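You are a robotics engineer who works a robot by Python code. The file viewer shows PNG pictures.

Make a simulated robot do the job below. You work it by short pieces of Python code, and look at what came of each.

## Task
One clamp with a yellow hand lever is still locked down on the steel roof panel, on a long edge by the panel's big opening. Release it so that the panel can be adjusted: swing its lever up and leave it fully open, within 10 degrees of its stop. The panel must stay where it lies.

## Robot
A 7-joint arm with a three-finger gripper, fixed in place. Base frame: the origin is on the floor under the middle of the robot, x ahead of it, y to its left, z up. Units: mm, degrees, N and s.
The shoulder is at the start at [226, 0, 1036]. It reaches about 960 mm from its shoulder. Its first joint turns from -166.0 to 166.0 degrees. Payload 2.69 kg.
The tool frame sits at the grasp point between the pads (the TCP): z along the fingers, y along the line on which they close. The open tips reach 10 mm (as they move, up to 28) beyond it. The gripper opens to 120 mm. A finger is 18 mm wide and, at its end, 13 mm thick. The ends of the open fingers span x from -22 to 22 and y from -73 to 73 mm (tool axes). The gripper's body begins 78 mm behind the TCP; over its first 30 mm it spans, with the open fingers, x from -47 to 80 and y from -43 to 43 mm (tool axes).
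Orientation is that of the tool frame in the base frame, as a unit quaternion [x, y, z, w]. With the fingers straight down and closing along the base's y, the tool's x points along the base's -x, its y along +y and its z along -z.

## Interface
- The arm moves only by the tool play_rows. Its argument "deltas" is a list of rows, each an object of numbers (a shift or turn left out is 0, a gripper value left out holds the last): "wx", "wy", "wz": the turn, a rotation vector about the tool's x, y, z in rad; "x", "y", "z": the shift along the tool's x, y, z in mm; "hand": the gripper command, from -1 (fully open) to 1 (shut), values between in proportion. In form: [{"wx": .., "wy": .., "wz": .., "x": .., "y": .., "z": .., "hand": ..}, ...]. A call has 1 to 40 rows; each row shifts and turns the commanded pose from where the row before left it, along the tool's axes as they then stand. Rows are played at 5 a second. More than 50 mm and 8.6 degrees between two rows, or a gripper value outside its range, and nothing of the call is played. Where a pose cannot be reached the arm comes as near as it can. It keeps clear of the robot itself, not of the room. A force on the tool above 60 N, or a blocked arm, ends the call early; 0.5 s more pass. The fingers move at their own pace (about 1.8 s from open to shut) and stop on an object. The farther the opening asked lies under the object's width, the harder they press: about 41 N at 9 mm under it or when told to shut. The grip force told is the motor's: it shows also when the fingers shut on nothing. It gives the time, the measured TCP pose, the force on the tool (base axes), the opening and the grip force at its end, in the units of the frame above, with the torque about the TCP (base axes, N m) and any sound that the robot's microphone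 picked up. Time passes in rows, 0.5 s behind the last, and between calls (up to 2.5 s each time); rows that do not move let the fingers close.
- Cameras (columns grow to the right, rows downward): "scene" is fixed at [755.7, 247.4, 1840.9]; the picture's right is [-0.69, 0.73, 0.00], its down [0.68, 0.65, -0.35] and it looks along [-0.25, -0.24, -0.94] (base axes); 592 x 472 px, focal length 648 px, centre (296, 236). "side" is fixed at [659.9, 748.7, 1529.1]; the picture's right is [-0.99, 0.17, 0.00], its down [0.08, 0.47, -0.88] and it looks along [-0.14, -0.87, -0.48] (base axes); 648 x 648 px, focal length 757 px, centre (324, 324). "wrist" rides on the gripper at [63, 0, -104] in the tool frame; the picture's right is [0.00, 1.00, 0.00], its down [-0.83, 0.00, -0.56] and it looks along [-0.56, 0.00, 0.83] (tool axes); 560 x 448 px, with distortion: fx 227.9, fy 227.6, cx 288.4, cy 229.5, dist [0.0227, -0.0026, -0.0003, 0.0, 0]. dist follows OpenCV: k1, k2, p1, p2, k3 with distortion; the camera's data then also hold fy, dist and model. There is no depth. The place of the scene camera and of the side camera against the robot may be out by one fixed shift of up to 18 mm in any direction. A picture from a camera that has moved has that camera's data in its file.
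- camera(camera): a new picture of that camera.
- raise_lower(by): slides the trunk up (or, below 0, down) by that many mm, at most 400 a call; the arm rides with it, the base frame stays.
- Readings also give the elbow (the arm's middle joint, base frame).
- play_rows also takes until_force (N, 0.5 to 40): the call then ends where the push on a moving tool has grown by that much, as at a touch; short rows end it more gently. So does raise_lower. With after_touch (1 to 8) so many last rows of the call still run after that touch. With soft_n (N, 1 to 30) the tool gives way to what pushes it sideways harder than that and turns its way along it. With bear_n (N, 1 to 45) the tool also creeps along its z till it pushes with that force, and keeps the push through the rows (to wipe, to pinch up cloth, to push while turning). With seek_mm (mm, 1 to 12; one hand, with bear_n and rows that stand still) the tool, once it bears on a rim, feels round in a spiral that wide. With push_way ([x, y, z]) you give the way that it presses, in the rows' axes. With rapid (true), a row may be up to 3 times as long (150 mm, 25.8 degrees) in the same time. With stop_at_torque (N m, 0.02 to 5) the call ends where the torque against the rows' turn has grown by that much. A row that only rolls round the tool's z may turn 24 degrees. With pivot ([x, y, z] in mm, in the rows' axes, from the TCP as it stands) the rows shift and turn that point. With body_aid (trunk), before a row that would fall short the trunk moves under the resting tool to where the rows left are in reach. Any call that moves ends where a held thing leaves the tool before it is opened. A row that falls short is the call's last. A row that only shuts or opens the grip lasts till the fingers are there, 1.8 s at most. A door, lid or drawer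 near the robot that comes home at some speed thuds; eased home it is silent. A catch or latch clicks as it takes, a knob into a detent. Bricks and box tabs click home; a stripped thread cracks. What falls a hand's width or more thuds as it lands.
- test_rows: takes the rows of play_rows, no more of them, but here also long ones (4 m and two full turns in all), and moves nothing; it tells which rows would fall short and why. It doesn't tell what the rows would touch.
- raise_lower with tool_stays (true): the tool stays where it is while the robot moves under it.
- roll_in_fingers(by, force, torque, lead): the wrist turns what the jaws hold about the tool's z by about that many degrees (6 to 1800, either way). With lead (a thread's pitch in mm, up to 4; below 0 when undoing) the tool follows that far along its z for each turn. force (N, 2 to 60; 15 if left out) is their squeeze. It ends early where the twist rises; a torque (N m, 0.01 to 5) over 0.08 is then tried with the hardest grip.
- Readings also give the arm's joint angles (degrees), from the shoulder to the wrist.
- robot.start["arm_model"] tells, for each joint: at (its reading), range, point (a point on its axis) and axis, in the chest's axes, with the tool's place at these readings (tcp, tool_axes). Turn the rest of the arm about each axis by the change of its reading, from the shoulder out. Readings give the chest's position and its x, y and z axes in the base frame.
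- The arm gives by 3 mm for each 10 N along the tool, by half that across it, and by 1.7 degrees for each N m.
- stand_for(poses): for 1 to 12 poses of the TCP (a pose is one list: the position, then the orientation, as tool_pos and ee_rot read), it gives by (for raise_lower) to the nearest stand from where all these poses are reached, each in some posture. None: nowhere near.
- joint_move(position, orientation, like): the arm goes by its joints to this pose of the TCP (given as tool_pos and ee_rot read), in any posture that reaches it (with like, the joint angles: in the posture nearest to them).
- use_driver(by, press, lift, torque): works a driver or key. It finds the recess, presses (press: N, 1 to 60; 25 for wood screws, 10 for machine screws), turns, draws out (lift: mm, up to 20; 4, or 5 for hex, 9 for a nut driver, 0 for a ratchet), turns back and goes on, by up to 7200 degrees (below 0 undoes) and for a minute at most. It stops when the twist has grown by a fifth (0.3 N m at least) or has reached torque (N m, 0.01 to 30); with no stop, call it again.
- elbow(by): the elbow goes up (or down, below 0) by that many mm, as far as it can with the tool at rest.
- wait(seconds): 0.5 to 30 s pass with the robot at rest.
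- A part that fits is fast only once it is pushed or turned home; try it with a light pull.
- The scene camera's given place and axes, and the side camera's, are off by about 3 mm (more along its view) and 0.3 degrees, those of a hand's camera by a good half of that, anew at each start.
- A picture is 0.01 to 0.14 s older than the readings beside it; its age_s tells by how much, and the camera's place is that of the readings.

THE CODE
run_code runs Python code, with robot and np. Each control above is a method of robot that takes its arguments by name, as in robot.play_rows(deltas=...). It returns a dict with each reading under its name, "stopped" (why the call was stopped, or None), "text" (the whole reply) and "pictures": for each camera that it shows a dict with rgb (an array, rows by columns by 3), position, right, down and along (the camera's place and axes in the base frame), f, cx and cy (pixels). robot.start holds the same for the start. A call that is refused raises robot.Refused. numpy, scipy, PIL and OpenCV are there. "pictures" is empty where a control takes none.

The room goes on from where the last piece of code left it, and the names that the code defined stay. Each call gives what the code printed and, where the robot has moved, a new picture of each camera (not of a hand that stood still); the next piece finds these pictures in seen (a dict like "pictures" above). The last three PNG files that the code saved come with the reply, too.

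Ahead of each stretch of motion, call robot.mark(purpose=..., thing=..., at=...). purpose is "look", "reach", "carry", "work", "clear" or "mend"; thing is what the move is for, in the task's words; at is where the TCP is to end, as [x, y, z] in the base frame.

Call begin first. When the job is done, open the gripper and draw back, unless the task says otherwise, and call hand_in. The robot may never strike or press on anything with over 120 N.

Request:
begin()

```text
The code runs in /workdir/runs/start0.
time_s: 0.0
tool_pos: [330.4, 212.9, 1197.5]
ee_rot: [0.0, 1.0, -0.001, -0.001]
contact_force: [-0.5, 0.8, 0.1]
torque: [0.01, -0.02, -0.03]
width: 119.8
grip_force: 0.0
joint angles: [13.1, 122.6, -37.1, 111.7, -34.2, 115.2, -51.3]
elbow: [512.5, -44.6, 1252.3]
trunk travel left (down, up): [-613.0, 0.0]
chest position: [125.9, 0.5, 1034.9]
chest axes: [[1.0, -0.0002, 0.0], [0.0002, 1.0, 0.0], [0.0, 0.0, 1.0]]
at 0 s; pictures: scene, wrist, side
```

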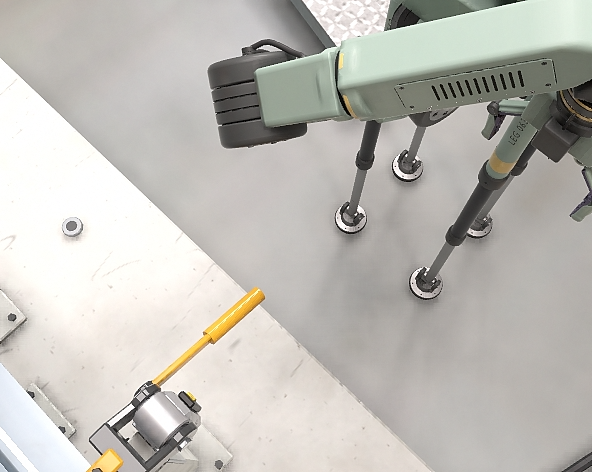

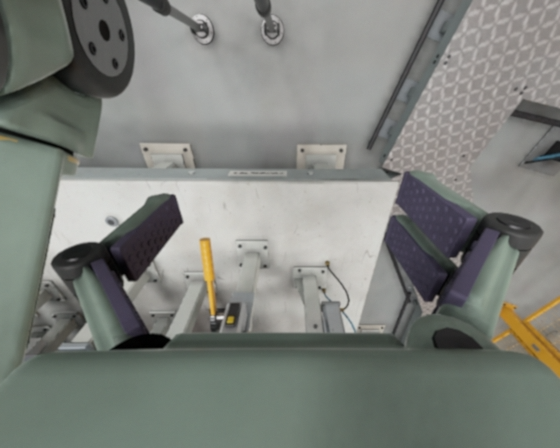

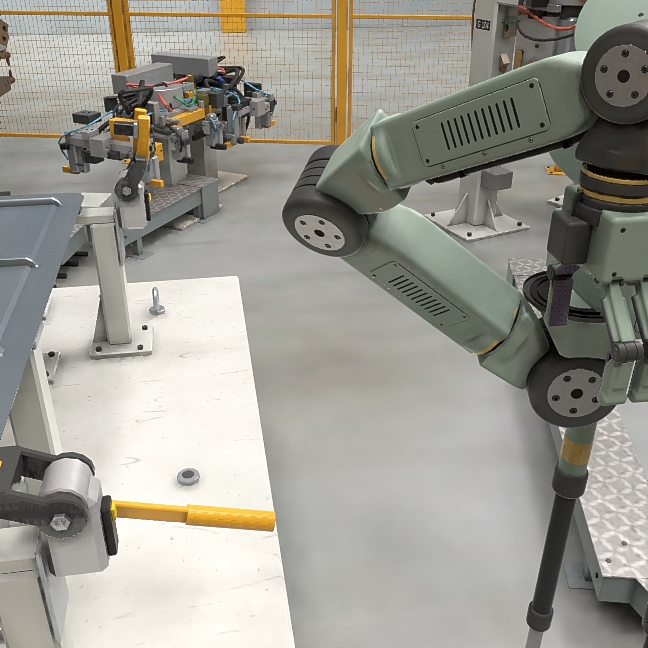

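```python
import numpy as np
from PIL import Image
s=robot.start
for k,v in s.items():
    if k!='pictures': print(k,v)
P=s['pictures']
for c,p in P.items():
    print(c,{k:v for k,v in p.items() if k!='rgb'})
def crop(p,box,sc,name):
    im=Image.fromarray(p['rgb']).crop(box)
    im=im.resize((im.width*sc,im.height*sc),Image.BICUBIC); im.save(name)
crop(P['scene'],(60,270,290,472),5,'a.png')
crop(P['side'],(0,420,300,648),4,'b.png')
crop(P['wrist'],(150,210,350,350),6,'c.png')
```

```text
stopped None
text time_s: 0.0
tool_pos: [330.4, 212.9, 1197.5]
ee_rot: [0.0, 1.0, -0.001, -0.001]
contact_force: [-0.5, 0.8, 0.1]
torque: [0.01, -0.02, -0.03]
width: 119.8
grip_force: 0.0
joint angles: [13.1, 122.6, -37.1, 111.7, -34.2, 115.2, -51.3]
elbow: [512.5, -44.6, 1252.3]
trunk travel left (down, up): [-613.0, 0.0]
chest position: [125.9, 0.5, 1034.9]
chest axes: [[1.0, -0.0002, 0.0], [0.0002, 1.0, 0.0], [0.0, 0.0, 1.0]]
time_s 0.0
tool_pos [330.4, 212.9, 1197.5]
ee_rot [0.0, 1.0, -0.001, -0.001]
contact_force [-0.5, 0.8, 0.1]
torque [0.01, -0.02, -0.03]
width 119.8
grip_force 0.0
joint angles [13.1, 122.6, -37.1, 111.7, -34.2, 115.2, -51.3]
elbow [512.5, -44.6, 1252.3]
trunk travel left (down, up) [-613.0, 0.0]
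chest position [125.9, 0.5, 1034.9]
chest axes [[1.0, -0.0002, 0.0], [0.0002, 1.0, 0.0], [0.0, 0.0, 1.0]]
arm_model {'at': [13.06, 122.6, -37.14, 111.66, -34.18, 115.16, -51.35], 'range': [[-164.0, 164.0], [-66.0, 124.0], [-147.0, 147.0], [2.0, 147.0], [-164.0, 164.0], [-115.0, 115.0], [-172.0, 172.0]], 'point': [[100.0, 0.0, 100.0], [100.0, 0.0, 0.0], [188.6, -20.6, 58.2], [385.5, -44.4, 217.6], [343.7, 39.8, 293.0], [205.3, 212.9, 397.1], [205.3, 212.9, 327.1]], 'axis': [[0.0, 0.0, -1.0], [-0.2259, -0.9741, 0.0], [0.8207, -0.1903, 0.5387], [-0.497, -0.7031, 0.5087], [-0.565, 0.707, 0.4253], [-0.7811, -0.6244, 0.0002], [-0.0003, -0.0001, -1.0]], 'slides': [False, False, False, False, False, False, False], 'tcp': [205.3, 212.9, 161.8], 'tool_axes': [[-1.0, 0.0004, 0.0003], [0.0004, 1.0, -0.0001], [-0.0003, -0.0001, -1.0]]}
scene {'position': array([ 755.7,  247.4, 1840.9]), 'right': array([-0.6882,  0.7255,  0.    ]), 'down': array([ 0.6807,  0.6456, -0.3462]), 'along': array([-0.2512, -0.2383, -0.9382]), 'f': 648.4, 'cx': 296.0, 'cy': 236.0, 'age_s': 0.035}
wrist {'position': array([ 268.4,  212.1, 1300.8]), 'right': array([-4.6e-03,  1.0e+00,  3.0e-04]), 'down': array([0.8322, 0.0037, 0.5545]), 'along': array([ 0.5545,  0.0028, -0.8322]), 'f': 227.9, 'cx': 288.4, 'cy': 229.5, 'fy': 227.6, 'dist': array([ 0.0227, -0.0026, -0.0003,  0.    ,  0.    ]), 'model': 'radial', 'age_s': 0.044}
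side {'position': array([ 659.9,  748.7, 1529.1]), 'right': array([-0.9863,  0.165 ,  0.    ]), 'down': array([ 0.0791,  0.4728, -0.8776]), 'along': array([-0.1448, -0.8656, -0.4794]), 'f': 756.8, 'cx': 324.0, 'cy': 324.0, 'age_s': 0.022}
at 0 s; pictures: a.png, b.png, c.png
```

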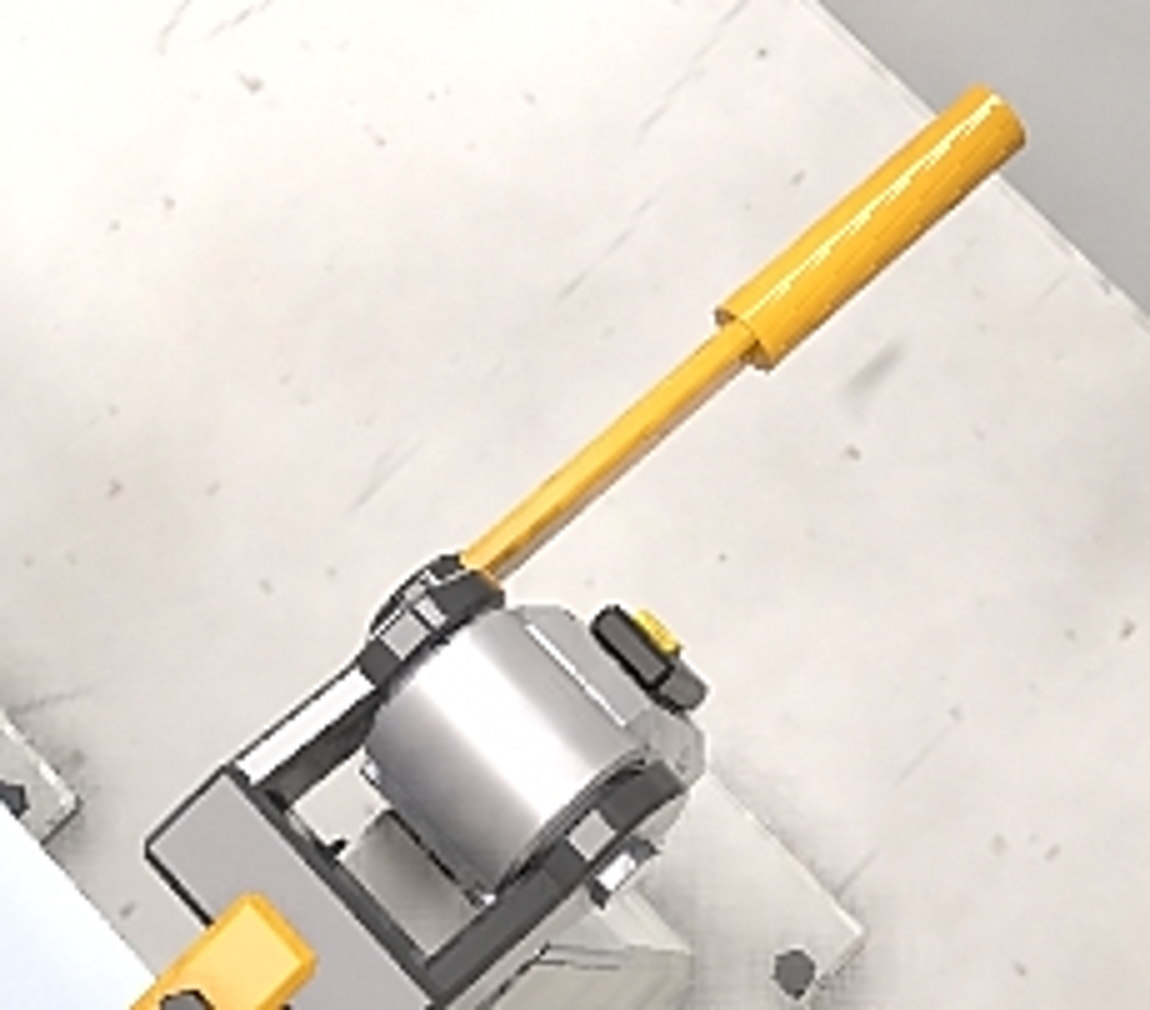

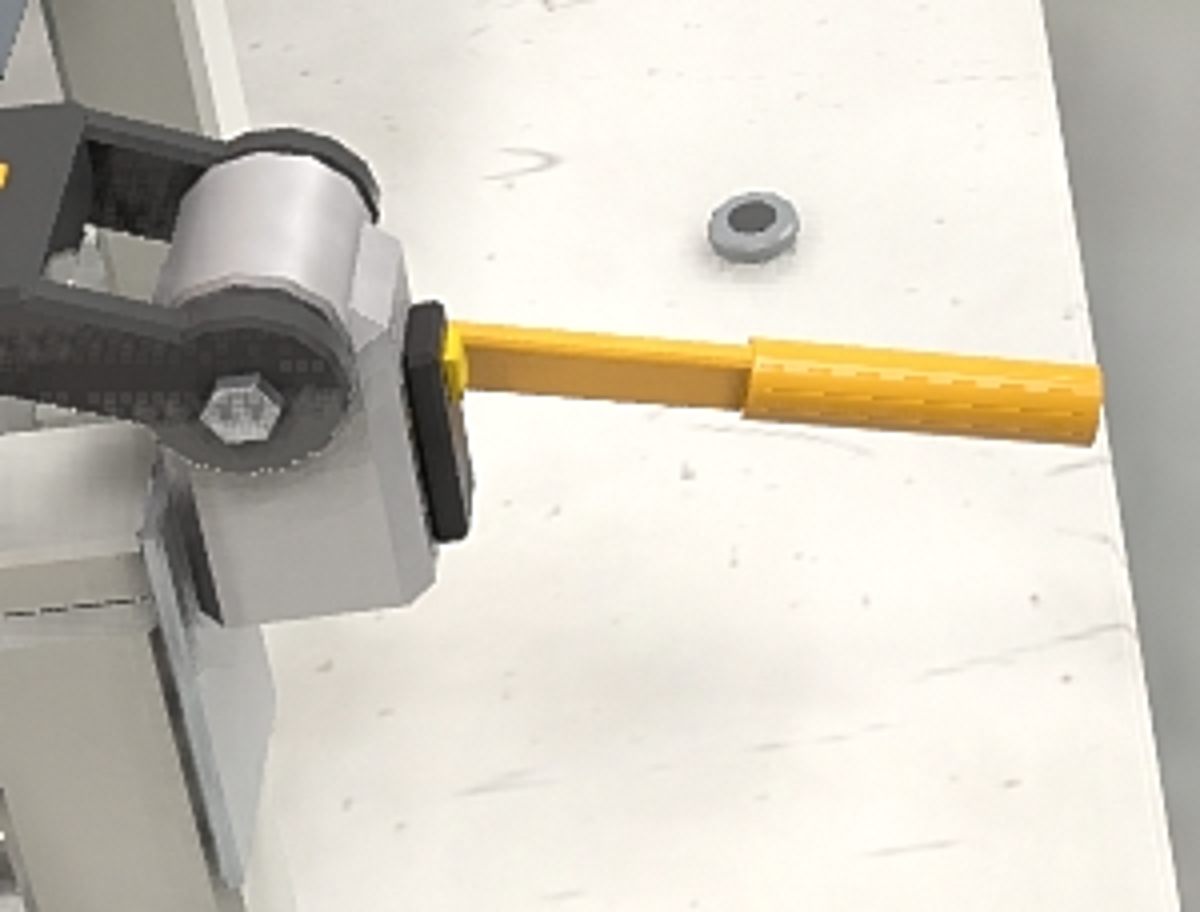

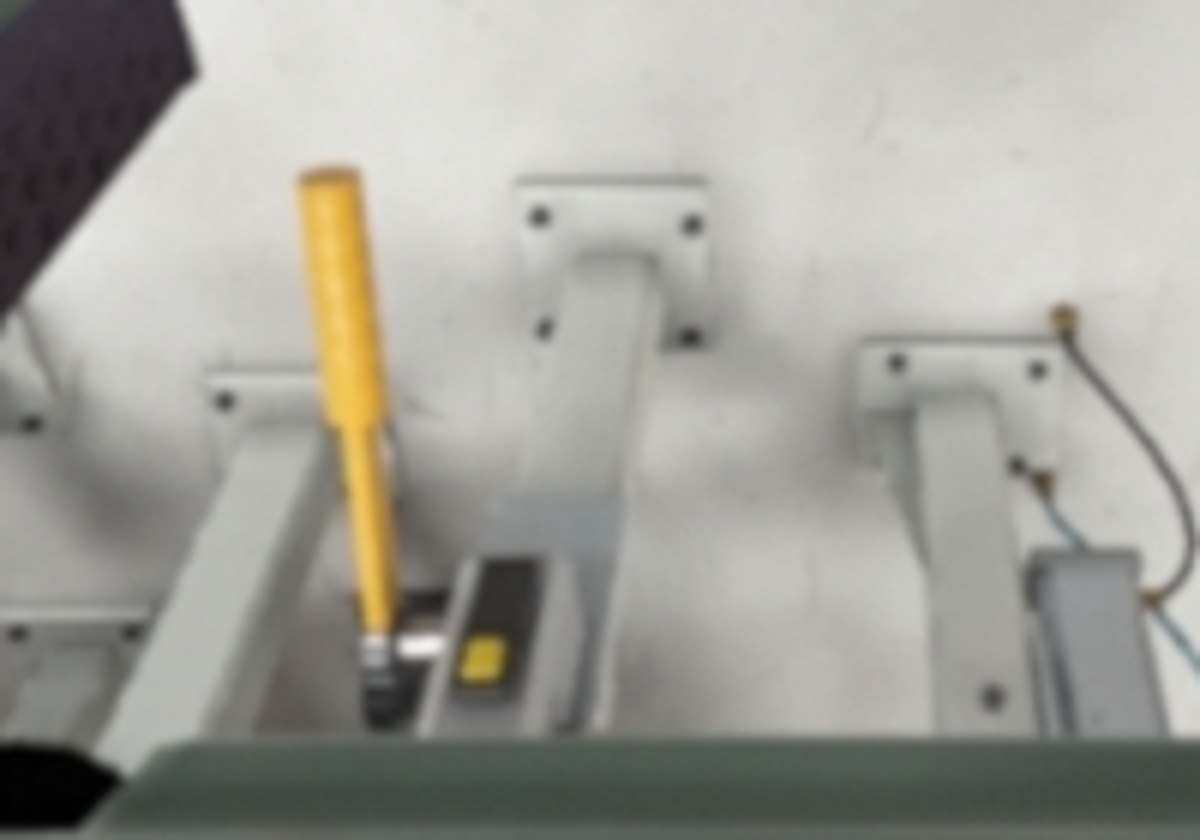

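```python
import cv2
def ray(p,uv):
    u,v=uv
    if 'dist' in p:
        K=np.array([[p['f'],0,p['cx']],[0,p['fy'],p['cy']],[0,0,1]])
        x,y=cv2.undistortPoints(np.array([[[u,v]]],float),K,np.array(p['dist']))[0,0]
    else:
        x=(u-p['cx'])/p['f']; y=(v-p['cy'])/p['f']
    d=p['along']+x*p['right']+y*p['down']
    return np.array(p['position'],float),d/np.linalg.norm(d)
def proj(p,X):
    d=np.array(X,float)-p['position']
    x,y,z=d@p['right'],d@p['down'],d@p['along']
    x/=z;y/=z
    if 'dist' in p:
        k1,k2,p1,p2,k3=p['dist']; r2=x*x+y*y
        f=1+k1*r2+k2*r2*r2+k3*r2**3
        x,y=x*f+2*p1*x*y+p2*(r2+2*x*x), y*f+p1*(r2+2*y*y)+2*p2*x*y
        return np.array([p['cx']+p['f']*x,p['cy']+p['fy']*y])
    return np.array([p['cx']+p['f']*x,p['cy']+p['f']*y])
def tri(obs):
    A=np.zeros((3,3));b=np.zeros(3)
    for p,uv in obs:
        o,d=ray(p,uv); M=np.eye(3)-np.outer(d,d); A+=M;b+=M@o
    X=np.linalg.solve(A,b)
    return X,[np.round(proj(p,X)-uv,1) for p,uv in obs]
sc,sd,wr=P['scene'],P['side'],P['wrist']
pts={'tip':[(sc,(260.6,292.4)),(sd,(274.5,521.2)),(wr,(205,239.5))],
'grip0':[(sc,(208.4,337.6)),(sd,(187.5,514.5)),(wr,(209.5,280.8))],
'rod0':[(sc,(156,384)),(wr,(212.8,315.3))],
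'bolt':[(sc,(60+625/5,270+872/5)),(sd,(240/4,420+410/4))],
'ylabel':[(sc,(60+657/5,270+630/5)),(sd,(455/4,420+360/4)),(wr,(150+483/6,210+660/6))],
'eye':[(sc,(72,227)),(sd,(188,475)),(wr,(112,221))]}
for k,o in pts.items():
    print(k,*tri(o))
    if len(o)==3:
        print('   sc+sd',*tri(o[:2])); print('   sc+wr',*tri([o[0],o[2]])); print('   sd+wr',*tri(o[1:]))
crop(P['side'],(0,40,300,340),4,'a.png')
crop(P['scene'],(110,360,200,450),12,'b.png')
crop(P['wrist'],(0,150,280,380),4,'c.png')
```

```text
tip [599.72648026  15.57036619 845.04577414] [array([-3. , -0.4]), array([ 1.5, -3.2]), array([ 2.9, -1. ])]
   sc+sd [599.49525015  19.51619685 844.29642383] [array([-1.1,  1.3]), array([ 2. , -0.7])]
   sc+wr [596.92659014  16.54494405 853.20232775] [array([-1.6, -2.6]), array([2.1, 0.1])]
   sd+wr [603.46080615   8.91655225 838.70402025] [array([-1.8, -2.8]), array([ 1.2, -1.3])]
grip0 [708.31777579  15.90319283 875.73215427] [array([-2.6,  0. ]), array([ 0.8, -4.8]), array([ 2.9, -1.7])]
   sc+sd [707.53090134  17.79045873 870.27237931] [array([-0.9,  1.2]), array([ 1.8, -0.5])]
   sc+wr [705.00975271  16.28603632 884.76230982] [array([-1.6, -2.6]), array([ 1.9, -0. ])]
   sd+wr [712.44142824  10.77150847 871.18902537] [array([-2.3, -4.5]), array([ 1.7, -1.9])]
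rod0 [802.68437063  17.01396187 916.15893642] [array([-2. , -3.2]), array([ 2.1, -0.1])]
bolt [829.68009938 119.65600313 971.06792407] [array([-1.5,  2.3]), array([ 3.3, -0.8])]
ylabel [783.20301976  72.31220406 941.65642306] [array([-3.1,  0.2]), array([ 2.4, -2.9]), array([ 2.1, -1. ])]
   sc+sd [782.86333964  75.67138251 941.32814895] [array([-1.2,  1.8]), array([ 2.6, -0.6])]
   sc+wr [779.44283419  72.36458408 946.68846794] [array([-1.6, -2.3]), array([ 1.5, -0.1])]
   sd+wr [787.96836848  67.71864274 937.91506312] [array([-1.2, -2.6]), array([ 0.9, -1.1])]
eye [ 726.75402577 -441.2239467   559.57246889] [array([-2.4, -0.8]), array([ 2.3, -1.4]), array([ 2.4, -0. ])]
   sc+sd [ 727.70484659 -433.00834106  564.1361968 ] [array([-1. ,  1.3]), array([ 1.7, -0.5])]
   sc+wr [ 722.2526846  -436.40091176  568.41609593] [array([-0.7, -2.3]), array([1.7, 0.2])]
   sd+wr [ 733.53649819 -459.53239445  545.12880404] [array([-0.6, -1.3]), array([ 0.7, -0.5])]
at 0 s; pictures: a.png, b.png, c.png
```

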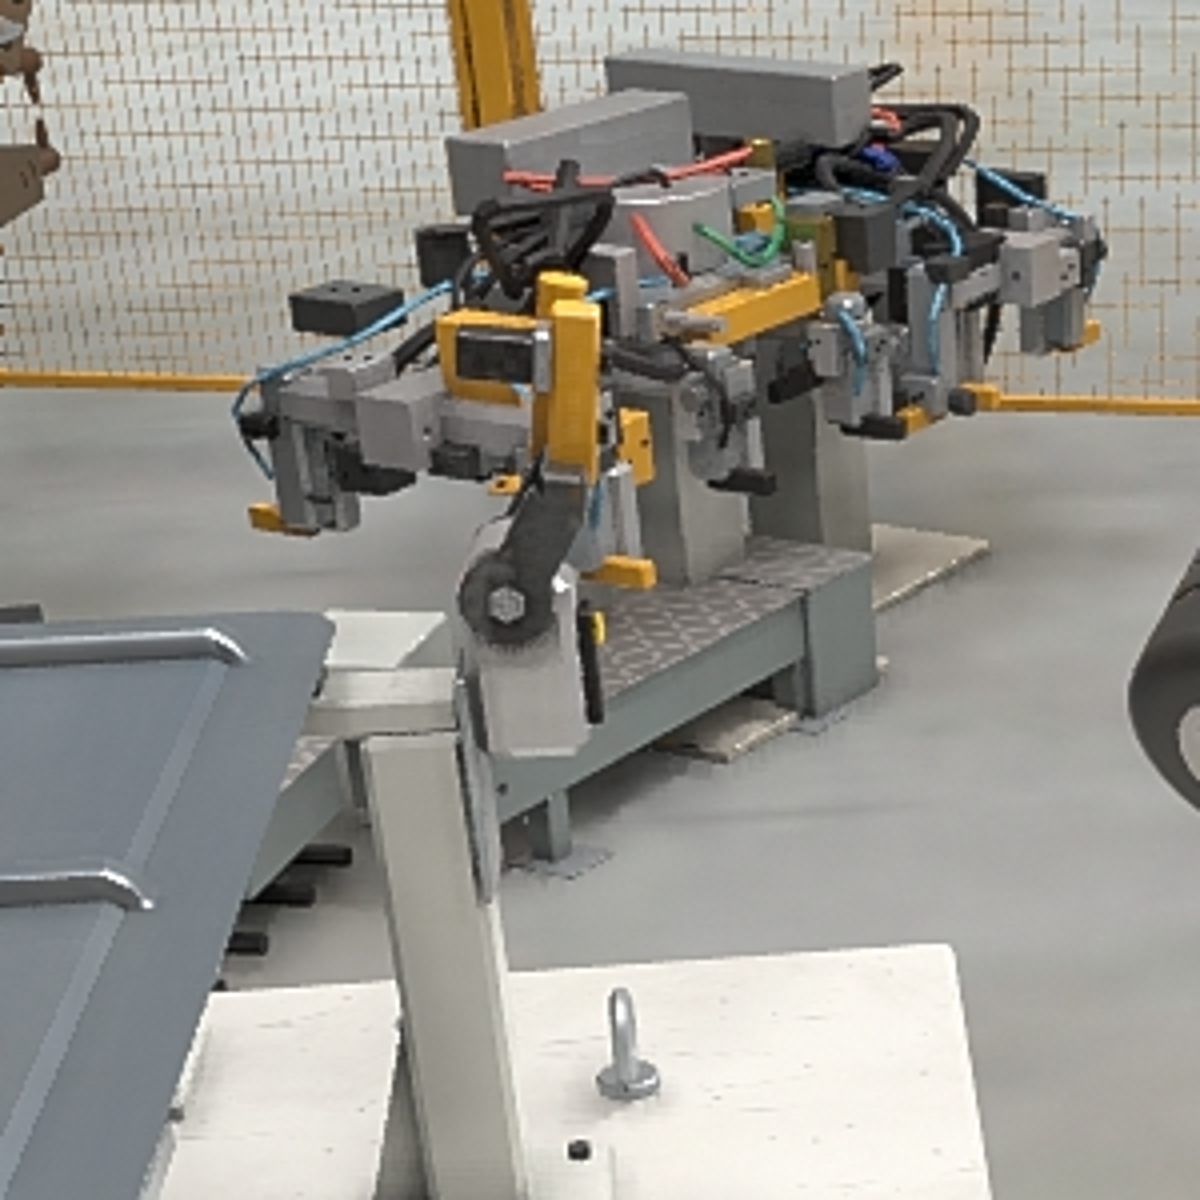

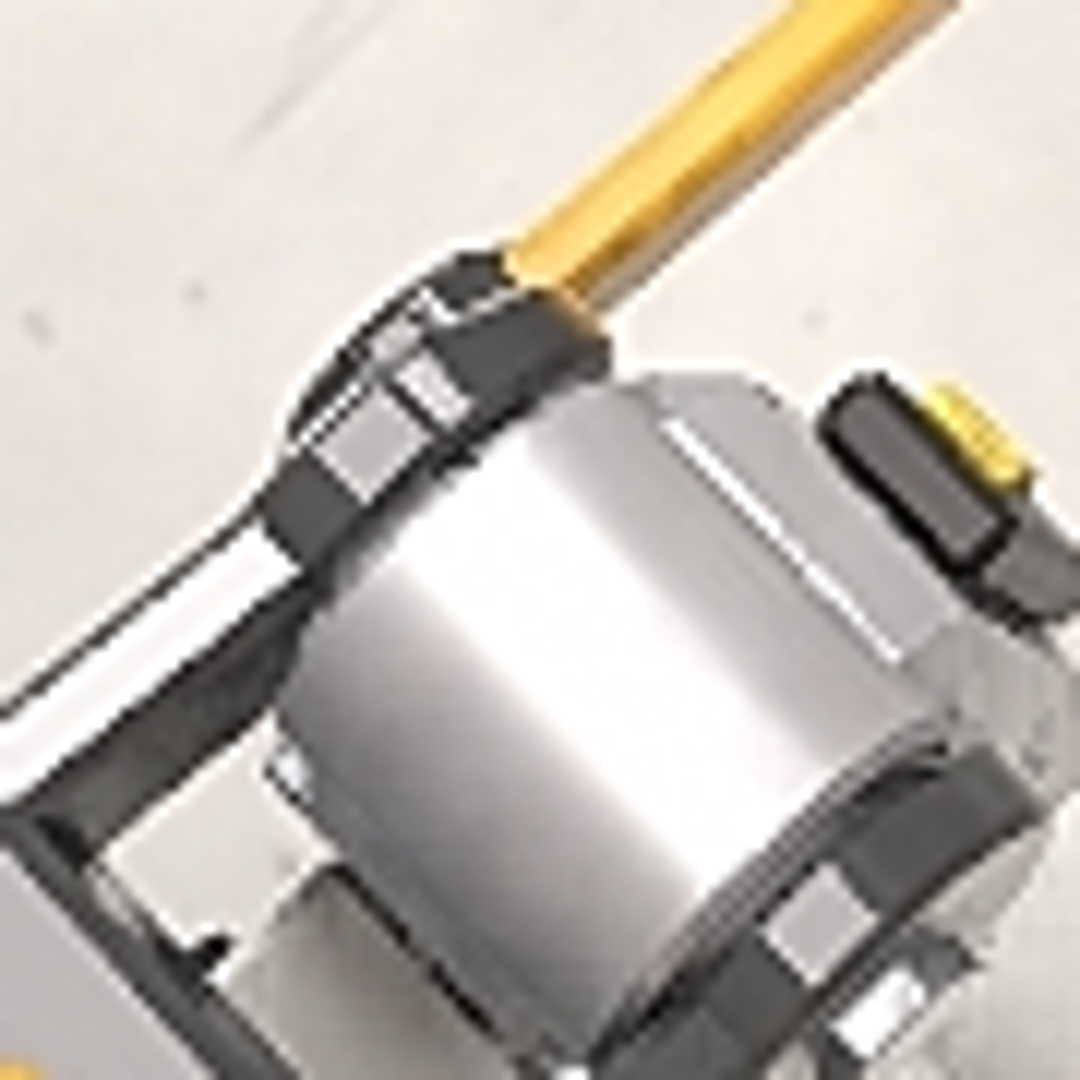

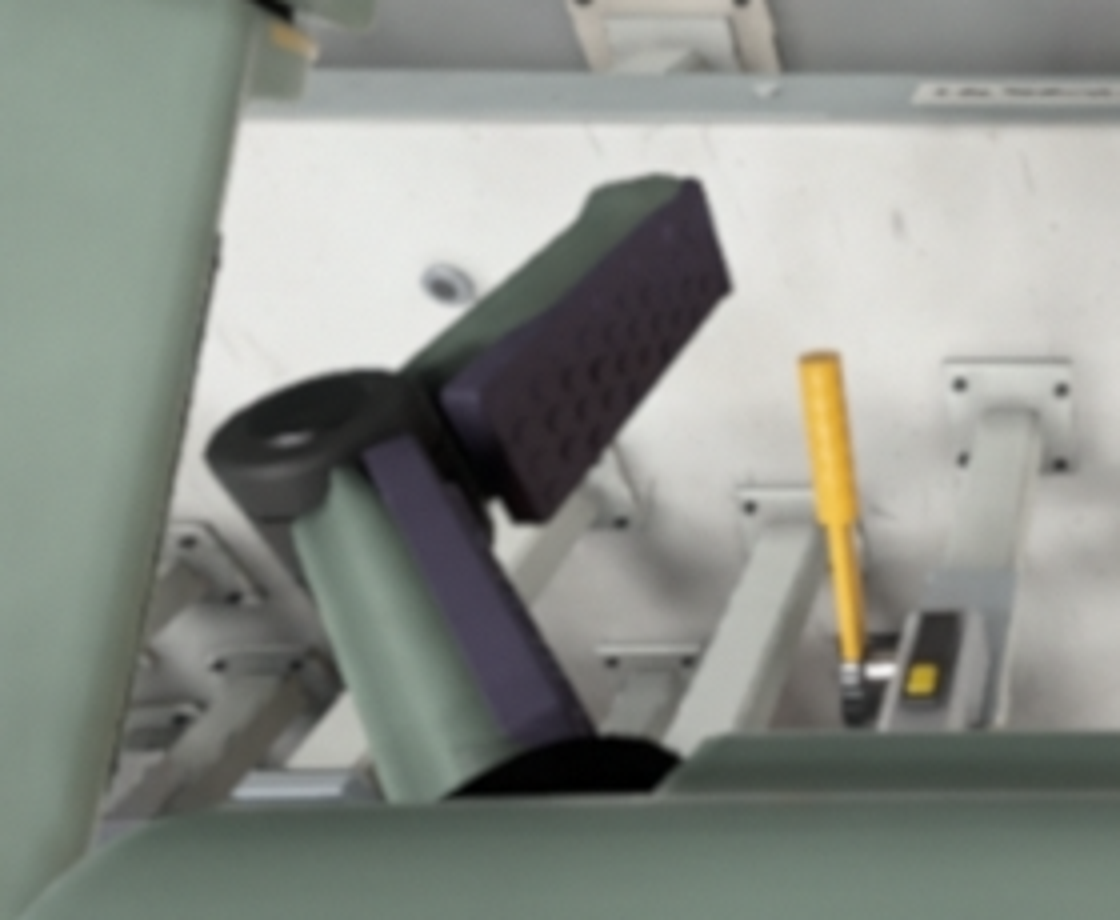

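```python
def hit(p,uv,ax,val):
    o,d=ray(p,uv); return o+d*(val-o[ax])/d[ax]
b_far=hit(sd,(126.3,190.8),2,971); print('far bolt',b_far)
print('near bolt',hit(sd,(60,522.5),2,971))
print('far bolt by x',hit(sd,(126.3,190.8),0,830))
for dy in (-95,-103,-110):
    print(hit(sd,(140.5,109.5),1,b_far[1]+dy), hit(sd,(135,150),1,b_far[1]+dy))
crop(P['side'],(95,95,175,240),8,'a.png')
crop(P['wrist'],(195,295,255,340),18,'b.png')
crop(P['side'],(0,430,140,600),7,'c.png')
```

```text
far bolt [ 829.81888848 -954.97350026  971.        ]
near bolt [832.93772868 120.15670789 971.        ]
far bolt by x [ 830.         -956.78939544  970.40513772]
[  784.34383785 -1049.97350026  1130.02368491] [  807.49074252 -1049.97350026  1037.36804824]
[  784.89732947 -1057.97350026  1128.24870434] [  808.14718513 -1057.97350026  1035.18096113]
[  785.38163463 -1064.97350026  1126.69559633] [  808.72157242 -1064.97350026  1033.26725992]
at 0 s; pictures: a.png, b.png, c.png
```

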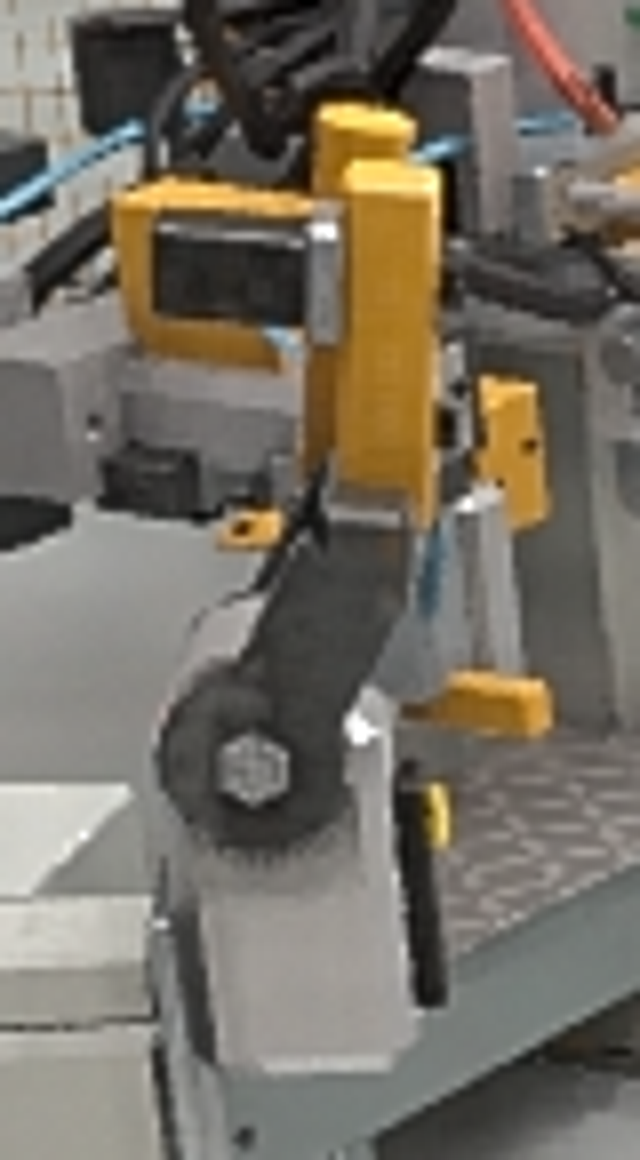

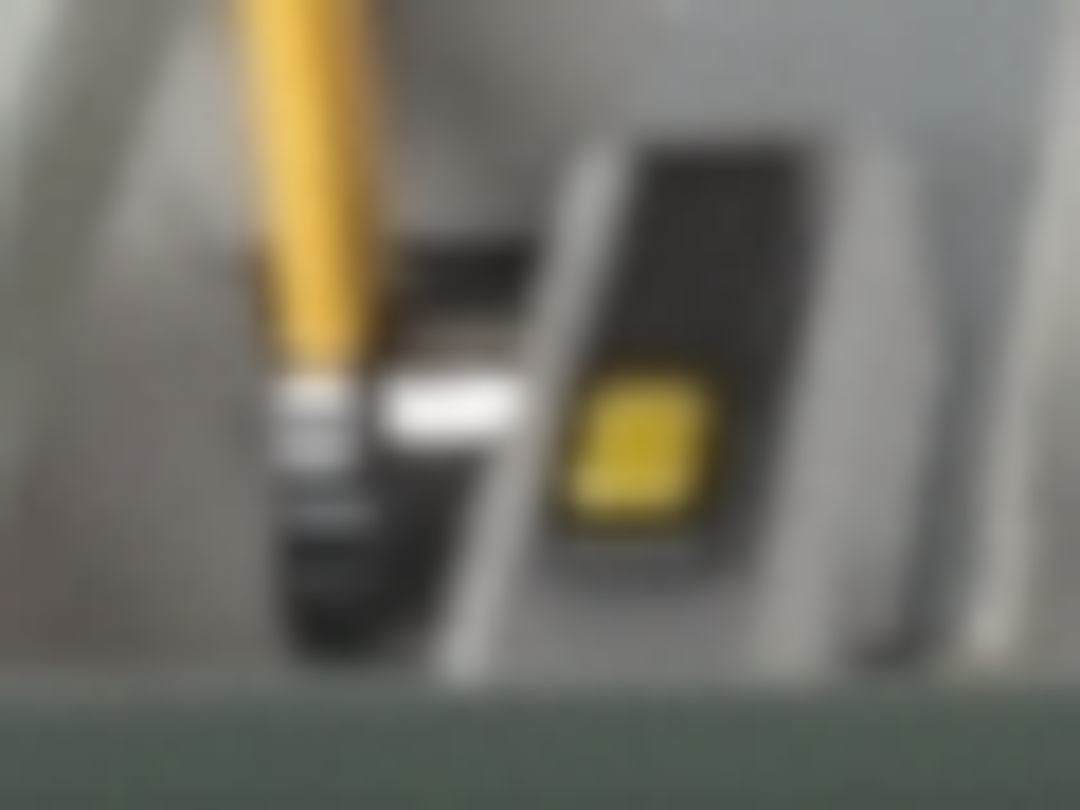

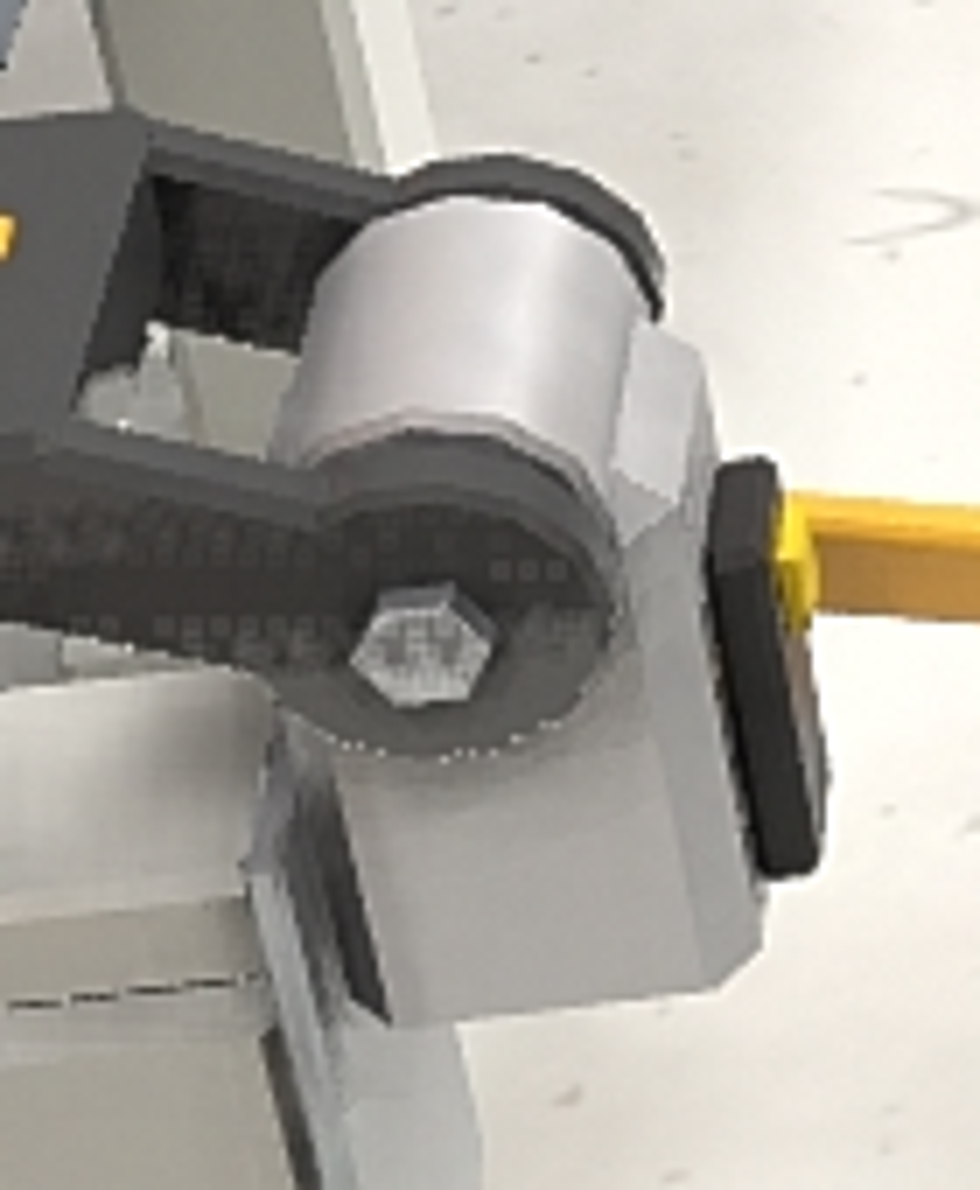

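```python
from scipy.spatial.transform import Rotation as Rot, Slerp
def pose(r): return np.array(r['tool_pos'],float), Rot.from_quat(r['ee_rot'])
def rows_from(p0,R0,poses,hands=None):
    rows=[];p,R=np.array(p0,float),R0
    for i,(q,Q) in enumerate(poses):
        d=R.inv().apply(q-p); w=(R.inv()*Q).as_rotvec()
        row=dict(x=float(d[0]),y=float(d[1]),z=float(d[2]),wx=float(w[0]),wy=float(w[1]),wz=float(w[2]))
        if hands is not None and hands[i] is not None: row['hand']=float(hands[i])
        rows.append(row);p,R=np.array(q,float),Q
    return rows
Y=np.array([0,1.,0])
def grip_pose(piv,r,th,a):
    th=np.radians(th);a=np.radians(a)
    out=np.array([-np.cos(th),0,np.sin(th)]); tan=np.array([np.sin(th),0,np.cos(th)])
    z=-out*np.cos(a)+Y*np.sin(a); y=tan; x=np.cross(y,z)
    return piv+r*out, Rot.from_matrix(np.c_[x,y,z])
def bez(pts,t):
    pts=[np.array(p,float) for p in pts]
    while len(pts)>1: pts=[(1-t)*a+t*b for a,b in zip(pts[:-1],pts[1:])]
    return pts[0]
piv=np.array([826,14,908.])
p0,R0=pose(s)
for a in (90,75,60):
    g,G=grip_pose(piv,198,-16,a)
    pre=g-G.apply([0,0,100])
    N=22
    sl=Slerp([0,1],Rot.concatenate([R0,G]))
    ts=[(0.5-0.5*np.cos(np.pi*i/N))*0.6+0.4*i/N for i in range(1,N+1)]
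    path=[(bez([p0,[520,120,1160],[pre[0]+10,pre[1]-30,1020],pre],t),sl(t)) for t in ts]
    full=path+[(g,G)]+[grip_pose(piv,198,th,a) for th in np.linspace(-16,92,13)[1:]]
    r=robot.test_rows(deltas=rows_from(p0,R0,full))
    print(a,pre,G.as_matrix().round(2)); print(r['text'])
```

```text
90 [635.6701842  -86.         853.42380355] [[-0.96 -0.28  0.  ]
 [ 0.    0.    1.  ]
 [-0.28  0.96  0.  ]]
every row is in reach
75 [610.79090078 -82.59258263 846.28978383] [[-0.93 -0.28  0.25]
 [ 0.26 -0.    0.97]
 [-0.27  0.96  0.07]]
every row is in reach
60 [587.60709941 -72.60254038 839.64193576] [[-0.83 -0.28  0.48]
 [ 0.5   0.    0.87]
 [-0.24  0.96  0.14]]
every row is in reach
at 0 s; pictures: scene, wrist, side
```

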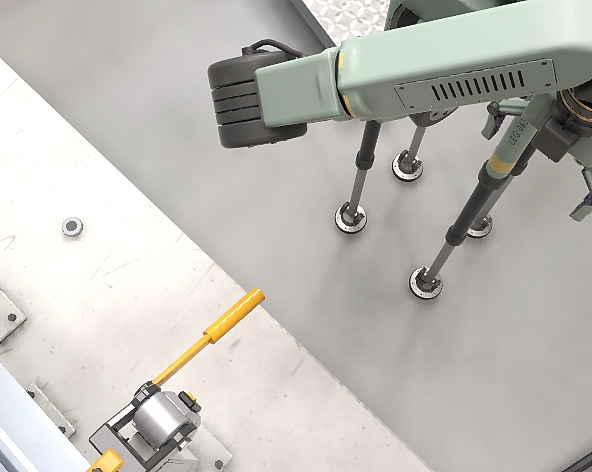

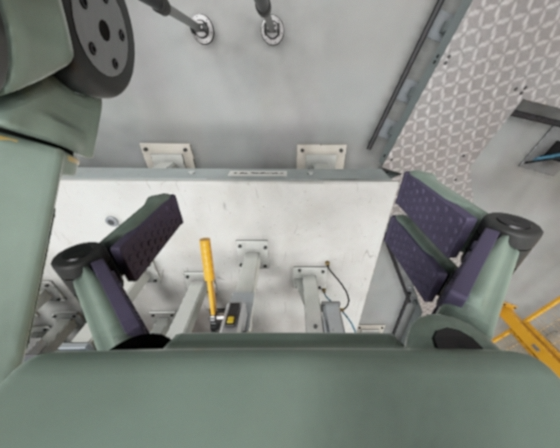

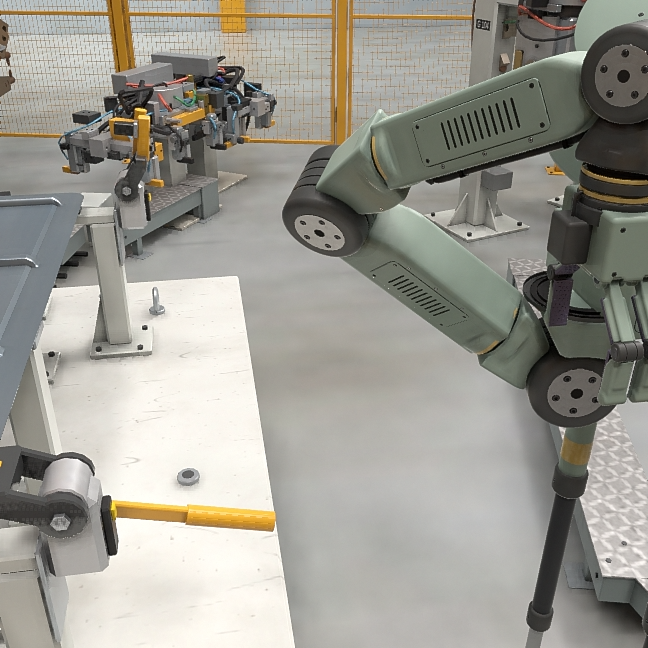

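```python
am=s['arm_model']; q_at=np.array(am['at']); rng=np.array(am['range'])
chest=np.array(s['chest position'])
def fk(q):
    R=np.eye(3);t=np.zeros(3);pts=[];axs=[]
    for i in range(7):
        a=np.array(am['axis'][i]);a/=np.linalg.norm(a);p=np.array(am['point'][i])
        pts.append(R@p+t+chest);axs.append(R@a)
        Ri=Rot.from_rotvec(a*np.radians(q[i]-q_at[i])).as_matrix()
        t=R@(p-Ri@p)+t;R=R@Ri
    return R@np.array(am['tcp'])+t+chest,Rot.from_matrix(R@np.array(am['tool_axes']).T),np.array(pts),np.array(axs)
def ik(q,p,R):
    q=q.copy()
    for it in range(60):
        t,Q,pts,axs=fk(q)
        e=np.r_[(p-t)/300,(R*Q.inv()).as_rotvec()]
        if np.linalg.norm(e)<1e-4:break
        J=np.vstack([np.cross(axs,t-pts).T/300,axs.T])
        w=np.ones(7)
        for k in range(7):
            dq=np.diag(w)@J.T@np.linalg.solve(J@np.diag(w)@J.T+1e-4*np.eye(6),e)
            qn=q+np.degrees(dq)*0.5
            bad=((qn<rng[:,0])&(dq<0)|(qn>rng[:,1])&(dq>0))&(w>0)
            if not bad.any():break
            w[bad]=0
        q=qn
    return q,np.linalg.norm(e)
np.set_printoptions(suppress=True,precision=1,linewidth=160)
for a in (90,75):
    g,G=grip_pose(piv,198,-16,a)
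    pre=g-G.apply([0,0,100])
    sl=Slerp([0,1],Rot.concatenate([R0,G]))
    path=[(bez([p0,[520,120,1160],[pre[0]+10,pre[1]-30,1020],pre],t),sl(t)) for t in ts]
    full=path+[(g,G)]+[grip_pose(piv,198,th,a) for th in np.linspace(-16,92,13)[1:]]
    q=q_at.copy();print(a)
    for i,(p,R) in enumerate(full):
        q,e=ik(q,p,R); _,_,pts,_=fk(q)
        if i%2==0: print(i,p,q,'elb',pts[3],'wr',pts[5],round(e,3))
```

```text
90
0 [ 342.4  206.8 1195. ] [ 15.2 120.7 -35.7 112.7 -35.4 115.2 -53. ] elb [ 515.8  -56.9 1243.5] wr [ 341.7  199.4 1430.2] 0.0
2 [ 375.5  187.5 1186.3] [ 20.7 114.5 -32.1 116.1 -39.6 115.2 -58. ] elb [ 527.4  -93.5 1211.2] wr [ 371.9  158.  1419.7] 0.0
4 [ 418.3  157.4 1171.1] [ 27.7 105.  -28.3 120.2 -45.  115.2 -65.9] elb [ 534.4 -142.5 1158.1] wr [ 411.3   98.  1398.7] 0.0
6 [ 466.4  116.5 1147.5] [ 35.4  92.4 -25.2 123.8 -51.1 115.2 -77.5] elb [ 526.8 -194.7 1081.8] wr [ 456.1   22.  1362.7] 0.0
8 [ 514.6   67.8 1114.8] [ 42.8  77.7 -23.6 125.1 -57.3 115.2 -92.7] elb [ 498.8 -232.6  989.7] wr [ 502.   -63.6 1309.6] 0.0
10 [ 557.9   17.4 1073.9] [  48.7   63.2  -23.2  122.7  -62.6  115.2 -109.8] elb [ 458.  -242.9  901.7] wr [ 544.4 -148.6 1240.2] 0.0
12 [ 592.5  -27.7 1027.3] [  52.7   51.3  -23.2  117.   -65.8  115.2 -126.2] elb [ 419.4 -230.6  834.9] wr [ 579.8 -222.2 1159.1] 0.0
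14 [616.4 -61.4 978.9] [  54.9   42.4  -23.2  109.8  -67.   115.2 -140.2] elb [ 390.4 -209.8  790.9] wr [ 605.9 -276.4 1073.8] 0.0
16 [629.9 -81.1 933. ] [  56.2   36.1  -23.6  102.7  -66.6  115.2 -151.2] elb [ 369.9 -189.5  762.9] wr [ 622.6 -308.5  992.8] 0.0
18 [635.4 -88.3 893.7] [  57.2   31.5  -24.8   97.   -65.4  115.2 -159.6] elb [ 354.9 -172.3  744.5] wr [ 631.5 -321.6  923.6] 0.0
20 [636.1 -87.6 864. ] [  58.    28.2  -26.3   93.1  -64.2  115.2 -165.4] elb [ 344.  -159.   732.5] wr [ 635.  -322.7  871.8] 0.0
22 [635.7  14.  853.4] [  53.9   19.   -30.7  103.7  -69.2  106.5 -164.8] elb [ 326.4 -107.   704.5] wr [ 635.6 -221.3  853.4] 0.0
24 [628.1  14.  914.9] [  54.5   23.5  -30.8  109.2  -64.6  102.6 -138.3] elb [ 340.  -128.2  716.7] wr [ 628.1 -221.3  914.9] 0.0
26 [639.9  14.  975.7] [  53.4   31.7  -31.2  109.4  -60.5   96.9 -114.6] elb [ 368.4 -161.   744.3] wr [ 639.9 -221.3  975.7] 0.0
28 [ 670.    14.  1029.9] [ 51.3  41.7 -31.9 104.5 -57.1  91.6 -94.7] elb [ 404.3 -192.1  786.1] wr [ 669.9 -221.3 1029.9] 0.0
30 [ 715.3   14.  1072.1] [ 48.2  51.9 -33.1  95.  -54.1  88.3 -78.7] elb [ 441.3 -211.4  836.1] wr [ 715.2 -221.3 1072.2] 0.0
32 [ 771.4   14.  1098.3] [ 44.1  61.5 -34.8  81.3 -51.3  87.5 -66.1] elb [ 476.9 -214.8  888.3] wr [ 771.4 -221.3 1098.4] 0.0
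34 [ 832.9   14.  1105.9] [ 38.6  70.4 -37.   63.2 -48.6  89.6 -56.6] elb [ 511.6 -200.4  940.9] wr [ 832.9 -221.3 1106. ] 0.0
75
0 [ 342.4  206.8 1195. ] [ 15.3 120.9 -35.7 112.8 -35.5 115.2 -52.8] elb [ 515.3  -57.2 1244.1] wr [ 340.6  199.3 1430.1] 0.0
2 [ 375.1  187.6 1186.3] [ 20.8 114.9 -31.9 116.5 -40.1 115.2 -57. ] elb [ 526.   -93.9 1213.4] wr [ 367.3  157.6 1419.6] 0.0
4 [ 416.5  157.6 1171. ] [ 27.8 105.6 -27.6 121.3 -46.  115.2 -63.6] elb [ 532.9 -142.6 1161.8] wr [ 400.7   97.4 1398. ] 0.0
6 [ 462.   117.1 1147.4] [ 35.2  92.8 -23.6 126.2 -52.7 115.2 -73.5] elb [ 526.4 -194.5 1084.8] wr [ 436.9   21.5 1360.9] 0.0
8 [ 506.6   68.9 1114.4] [ 42.3  77.1 -20.6 129.4 -59.9 115.2 -87.1] elb [ 499.1 -231.6  986.6] wr [ 471.7  -63.5 1305.8] 0.0
10 [ 545.4   19.1 1073. ] [  47.8   60.3  -18.2  129.5  -66.4  115.2 -103.3] elb [ 455.3 -236.1  885.9] wr [ 501.7 -147.3 1233.5] 0.0
12 [ 575.6  -25.4 1025.6] [  50.7   45.3  -15.4  126.3  -71.   115.1 -119.8] elb [ 410.4 -210.1  805.9] wr [ 524.8 -219.2 1149. ] 0.0
14 [595.8 -58.6 976. ] [  52.1   33.7  -12.9  120.9  -73.   114.2 -134.3] elb [ 372.3 -174.7  754.4] wr [ 540.3 -271.3 1059.9] 0.0
16 [606.9 -77.9 928.8] [  52.6   25.2  -11.2  115.1  -73.   113.  -146. ] elb [ 343.3 -141.7  723.8] wr [ 548.8 -301.2  975.3] 0.0
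18 [611.  -84.9 888.1] [  52.5   19.   -10.2  110.   -72.   112.2 -154.9] elb [ 322.1 -114.6  705.8] wr [ 552.2 -312.2  902.9] 0.0
20 [611.3 -84.2 857.3] [  52.2   14.7   -9.8  106.2  -70.8  111.6 -161.2] elb [307.2 -94.5 695.5] wr [ 552.5 -311.8  848.7] 0.0
22 [635.7  14.  853.4] [  45.1    8.   -14.9  113.   -76.4  100.4 -163.3] elb [291.5 -52.6 683.2] wr [ 577.1 -213.3  836.6] 0.0
24 [628.1  14.  914.9] [  45.7   14.   -15.1  120.3  -76.6   99.4 -133.8] elb [316.2 -78.9 693.8] wr [ 567.2 -213.3  917. ] 0.0
26 [639.9  14.  975.7] [  45.    25.2  -16.2  120.7  -75.9   97.9 -106.3] elb [ 363.  -122.8  723.7] wr [ 582.6 -213.3  996.5] 0.0
28 [ 670.    14.  1029.9] [ 43.2  38.5 -17.7 114.  -74.4  97.  -83.8] elb [ 415.9 -163.3  774.3] wr [ 621.9 -213.3 1067.4] 0.0
30 [ 715.3   14.  1072.1] [ 40.5  51.2 -19.7 101.4 -72.4  97.3 -67.5] elb [ 462.9 -186.2  835.4] wr [ 681.2 -213.3 1122.7] 0.0
32 [ 771.4   14.  1098.3] [ 36.8  62.7 -21.9  83.8 -70.3  99.2 -56.7] elb [ 502.1 -189.4  898.9] wr [ 754.6 -213.3 1156.9] 0.0
34 [ 832.9   14.  1105.9] [ 31.5  74.1 -24.3  60.  -68.5 103.  -51.2] elb [ 536.2 -172.5  966.9] wr [ 835.  -213.3 1166.8] 0.0
at 0 s; pictures: none, as the robot has not moved
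```

```python
g,G=grip_pose(piv,198,-16,90)
pre=g-G.apply([0,0,105])
sl=Slerp([0,1],Rot.concatenate([R0,G]))
path=[(bez([p0,[520,120,1160],[pre[0]+5,pre[1]-25,1020],pre],t),sl(t)) for t in ts]
rows=rows_from(p0,R0,path,[-1+t for t in ts])
print(max(np.linalg.norm([r['x'],r['y'],r['z']]) for r in rows),max(np.degrees(np.linalg.norm([r['wx'],r['wy'],r['wz']])) for r in rows))
t=robot.test_rows(deltas=rows); print(t['text'])
if 'every row is in reach' in t['text']:
    robot.mark(purpose='reach',thing='yellow hand lever of the clamp',at=[float(v) for v in g])
    r1=robot.play_rows(deltas=rows); print(r1['text'])
```

```text
39.16445002305892 5.5542334083900355
every row is in reach
time_s: 4.9
tool_pos: [634.0, -89.1, 854.6]
ee_rot: [-0.098, 0.699, 0.701, 0.099]
contact_force: [-0.4, -0.4, -0.4]
torque: [0.01, 0.01, -0.02]
width: 59.7
grip_force: 0.1
joint angles: [70.9, 31.5, -44.9, 91.5, -57.7, 108.9, -171.5]
elbow: [317.8, -189.6, 742.3]
joints allow a turn about the tool's z of: [360.0, 0.0]
trunk travel left (down, up): [-613.0, 0.0]
chest position: [125.8, 0.5, 1034.6]
chest axes: [[1.0, 0.0, 0.0001], [0.0, 1.0, 0.0], [-0.0001, 0.0, 1.0]]
at 5 s; pictures: scene, wrist, side
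```

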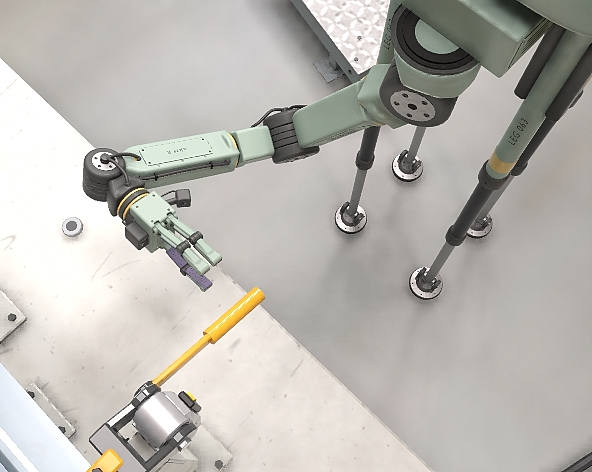

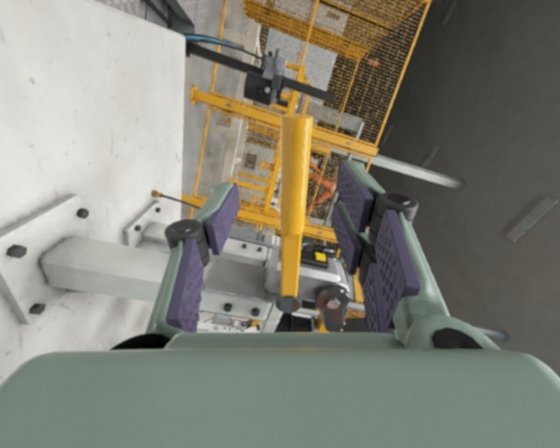

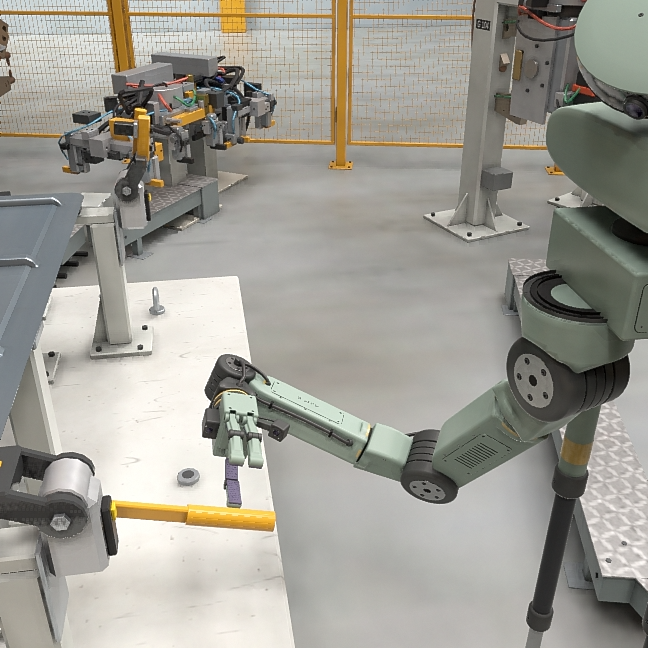

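```python
S1=dict(seen)
w1=S1['wrist']; print({k:v for k,v in w1.items() if k!='rgb'})
crop(w1,(250,270,360,340),10,'a.png')
crop(w1,(240,100,360,260),7,'b.png')
crop(S1['side'],(170,390,310,550),7,'c.png')
```

```text
{'position': array([ 574.9, -194.9,  835.8]), 'right': array([-0.3, -0. ,  1. ]), 'down': array([ 0.8, -0.6,  0.2]), 'along': array([0.5, 0.8, 0.2]), 'f': 227.9, 'cx': 288.4, 'cy': 229.5, 'fy': 227.6, 'dist': array([ 0., -0., -0.,  0.,  0.]), 'model': 'radial', 'age_s': 0.037}
at 5 s; pictures: a.png, b.png, c.png
```

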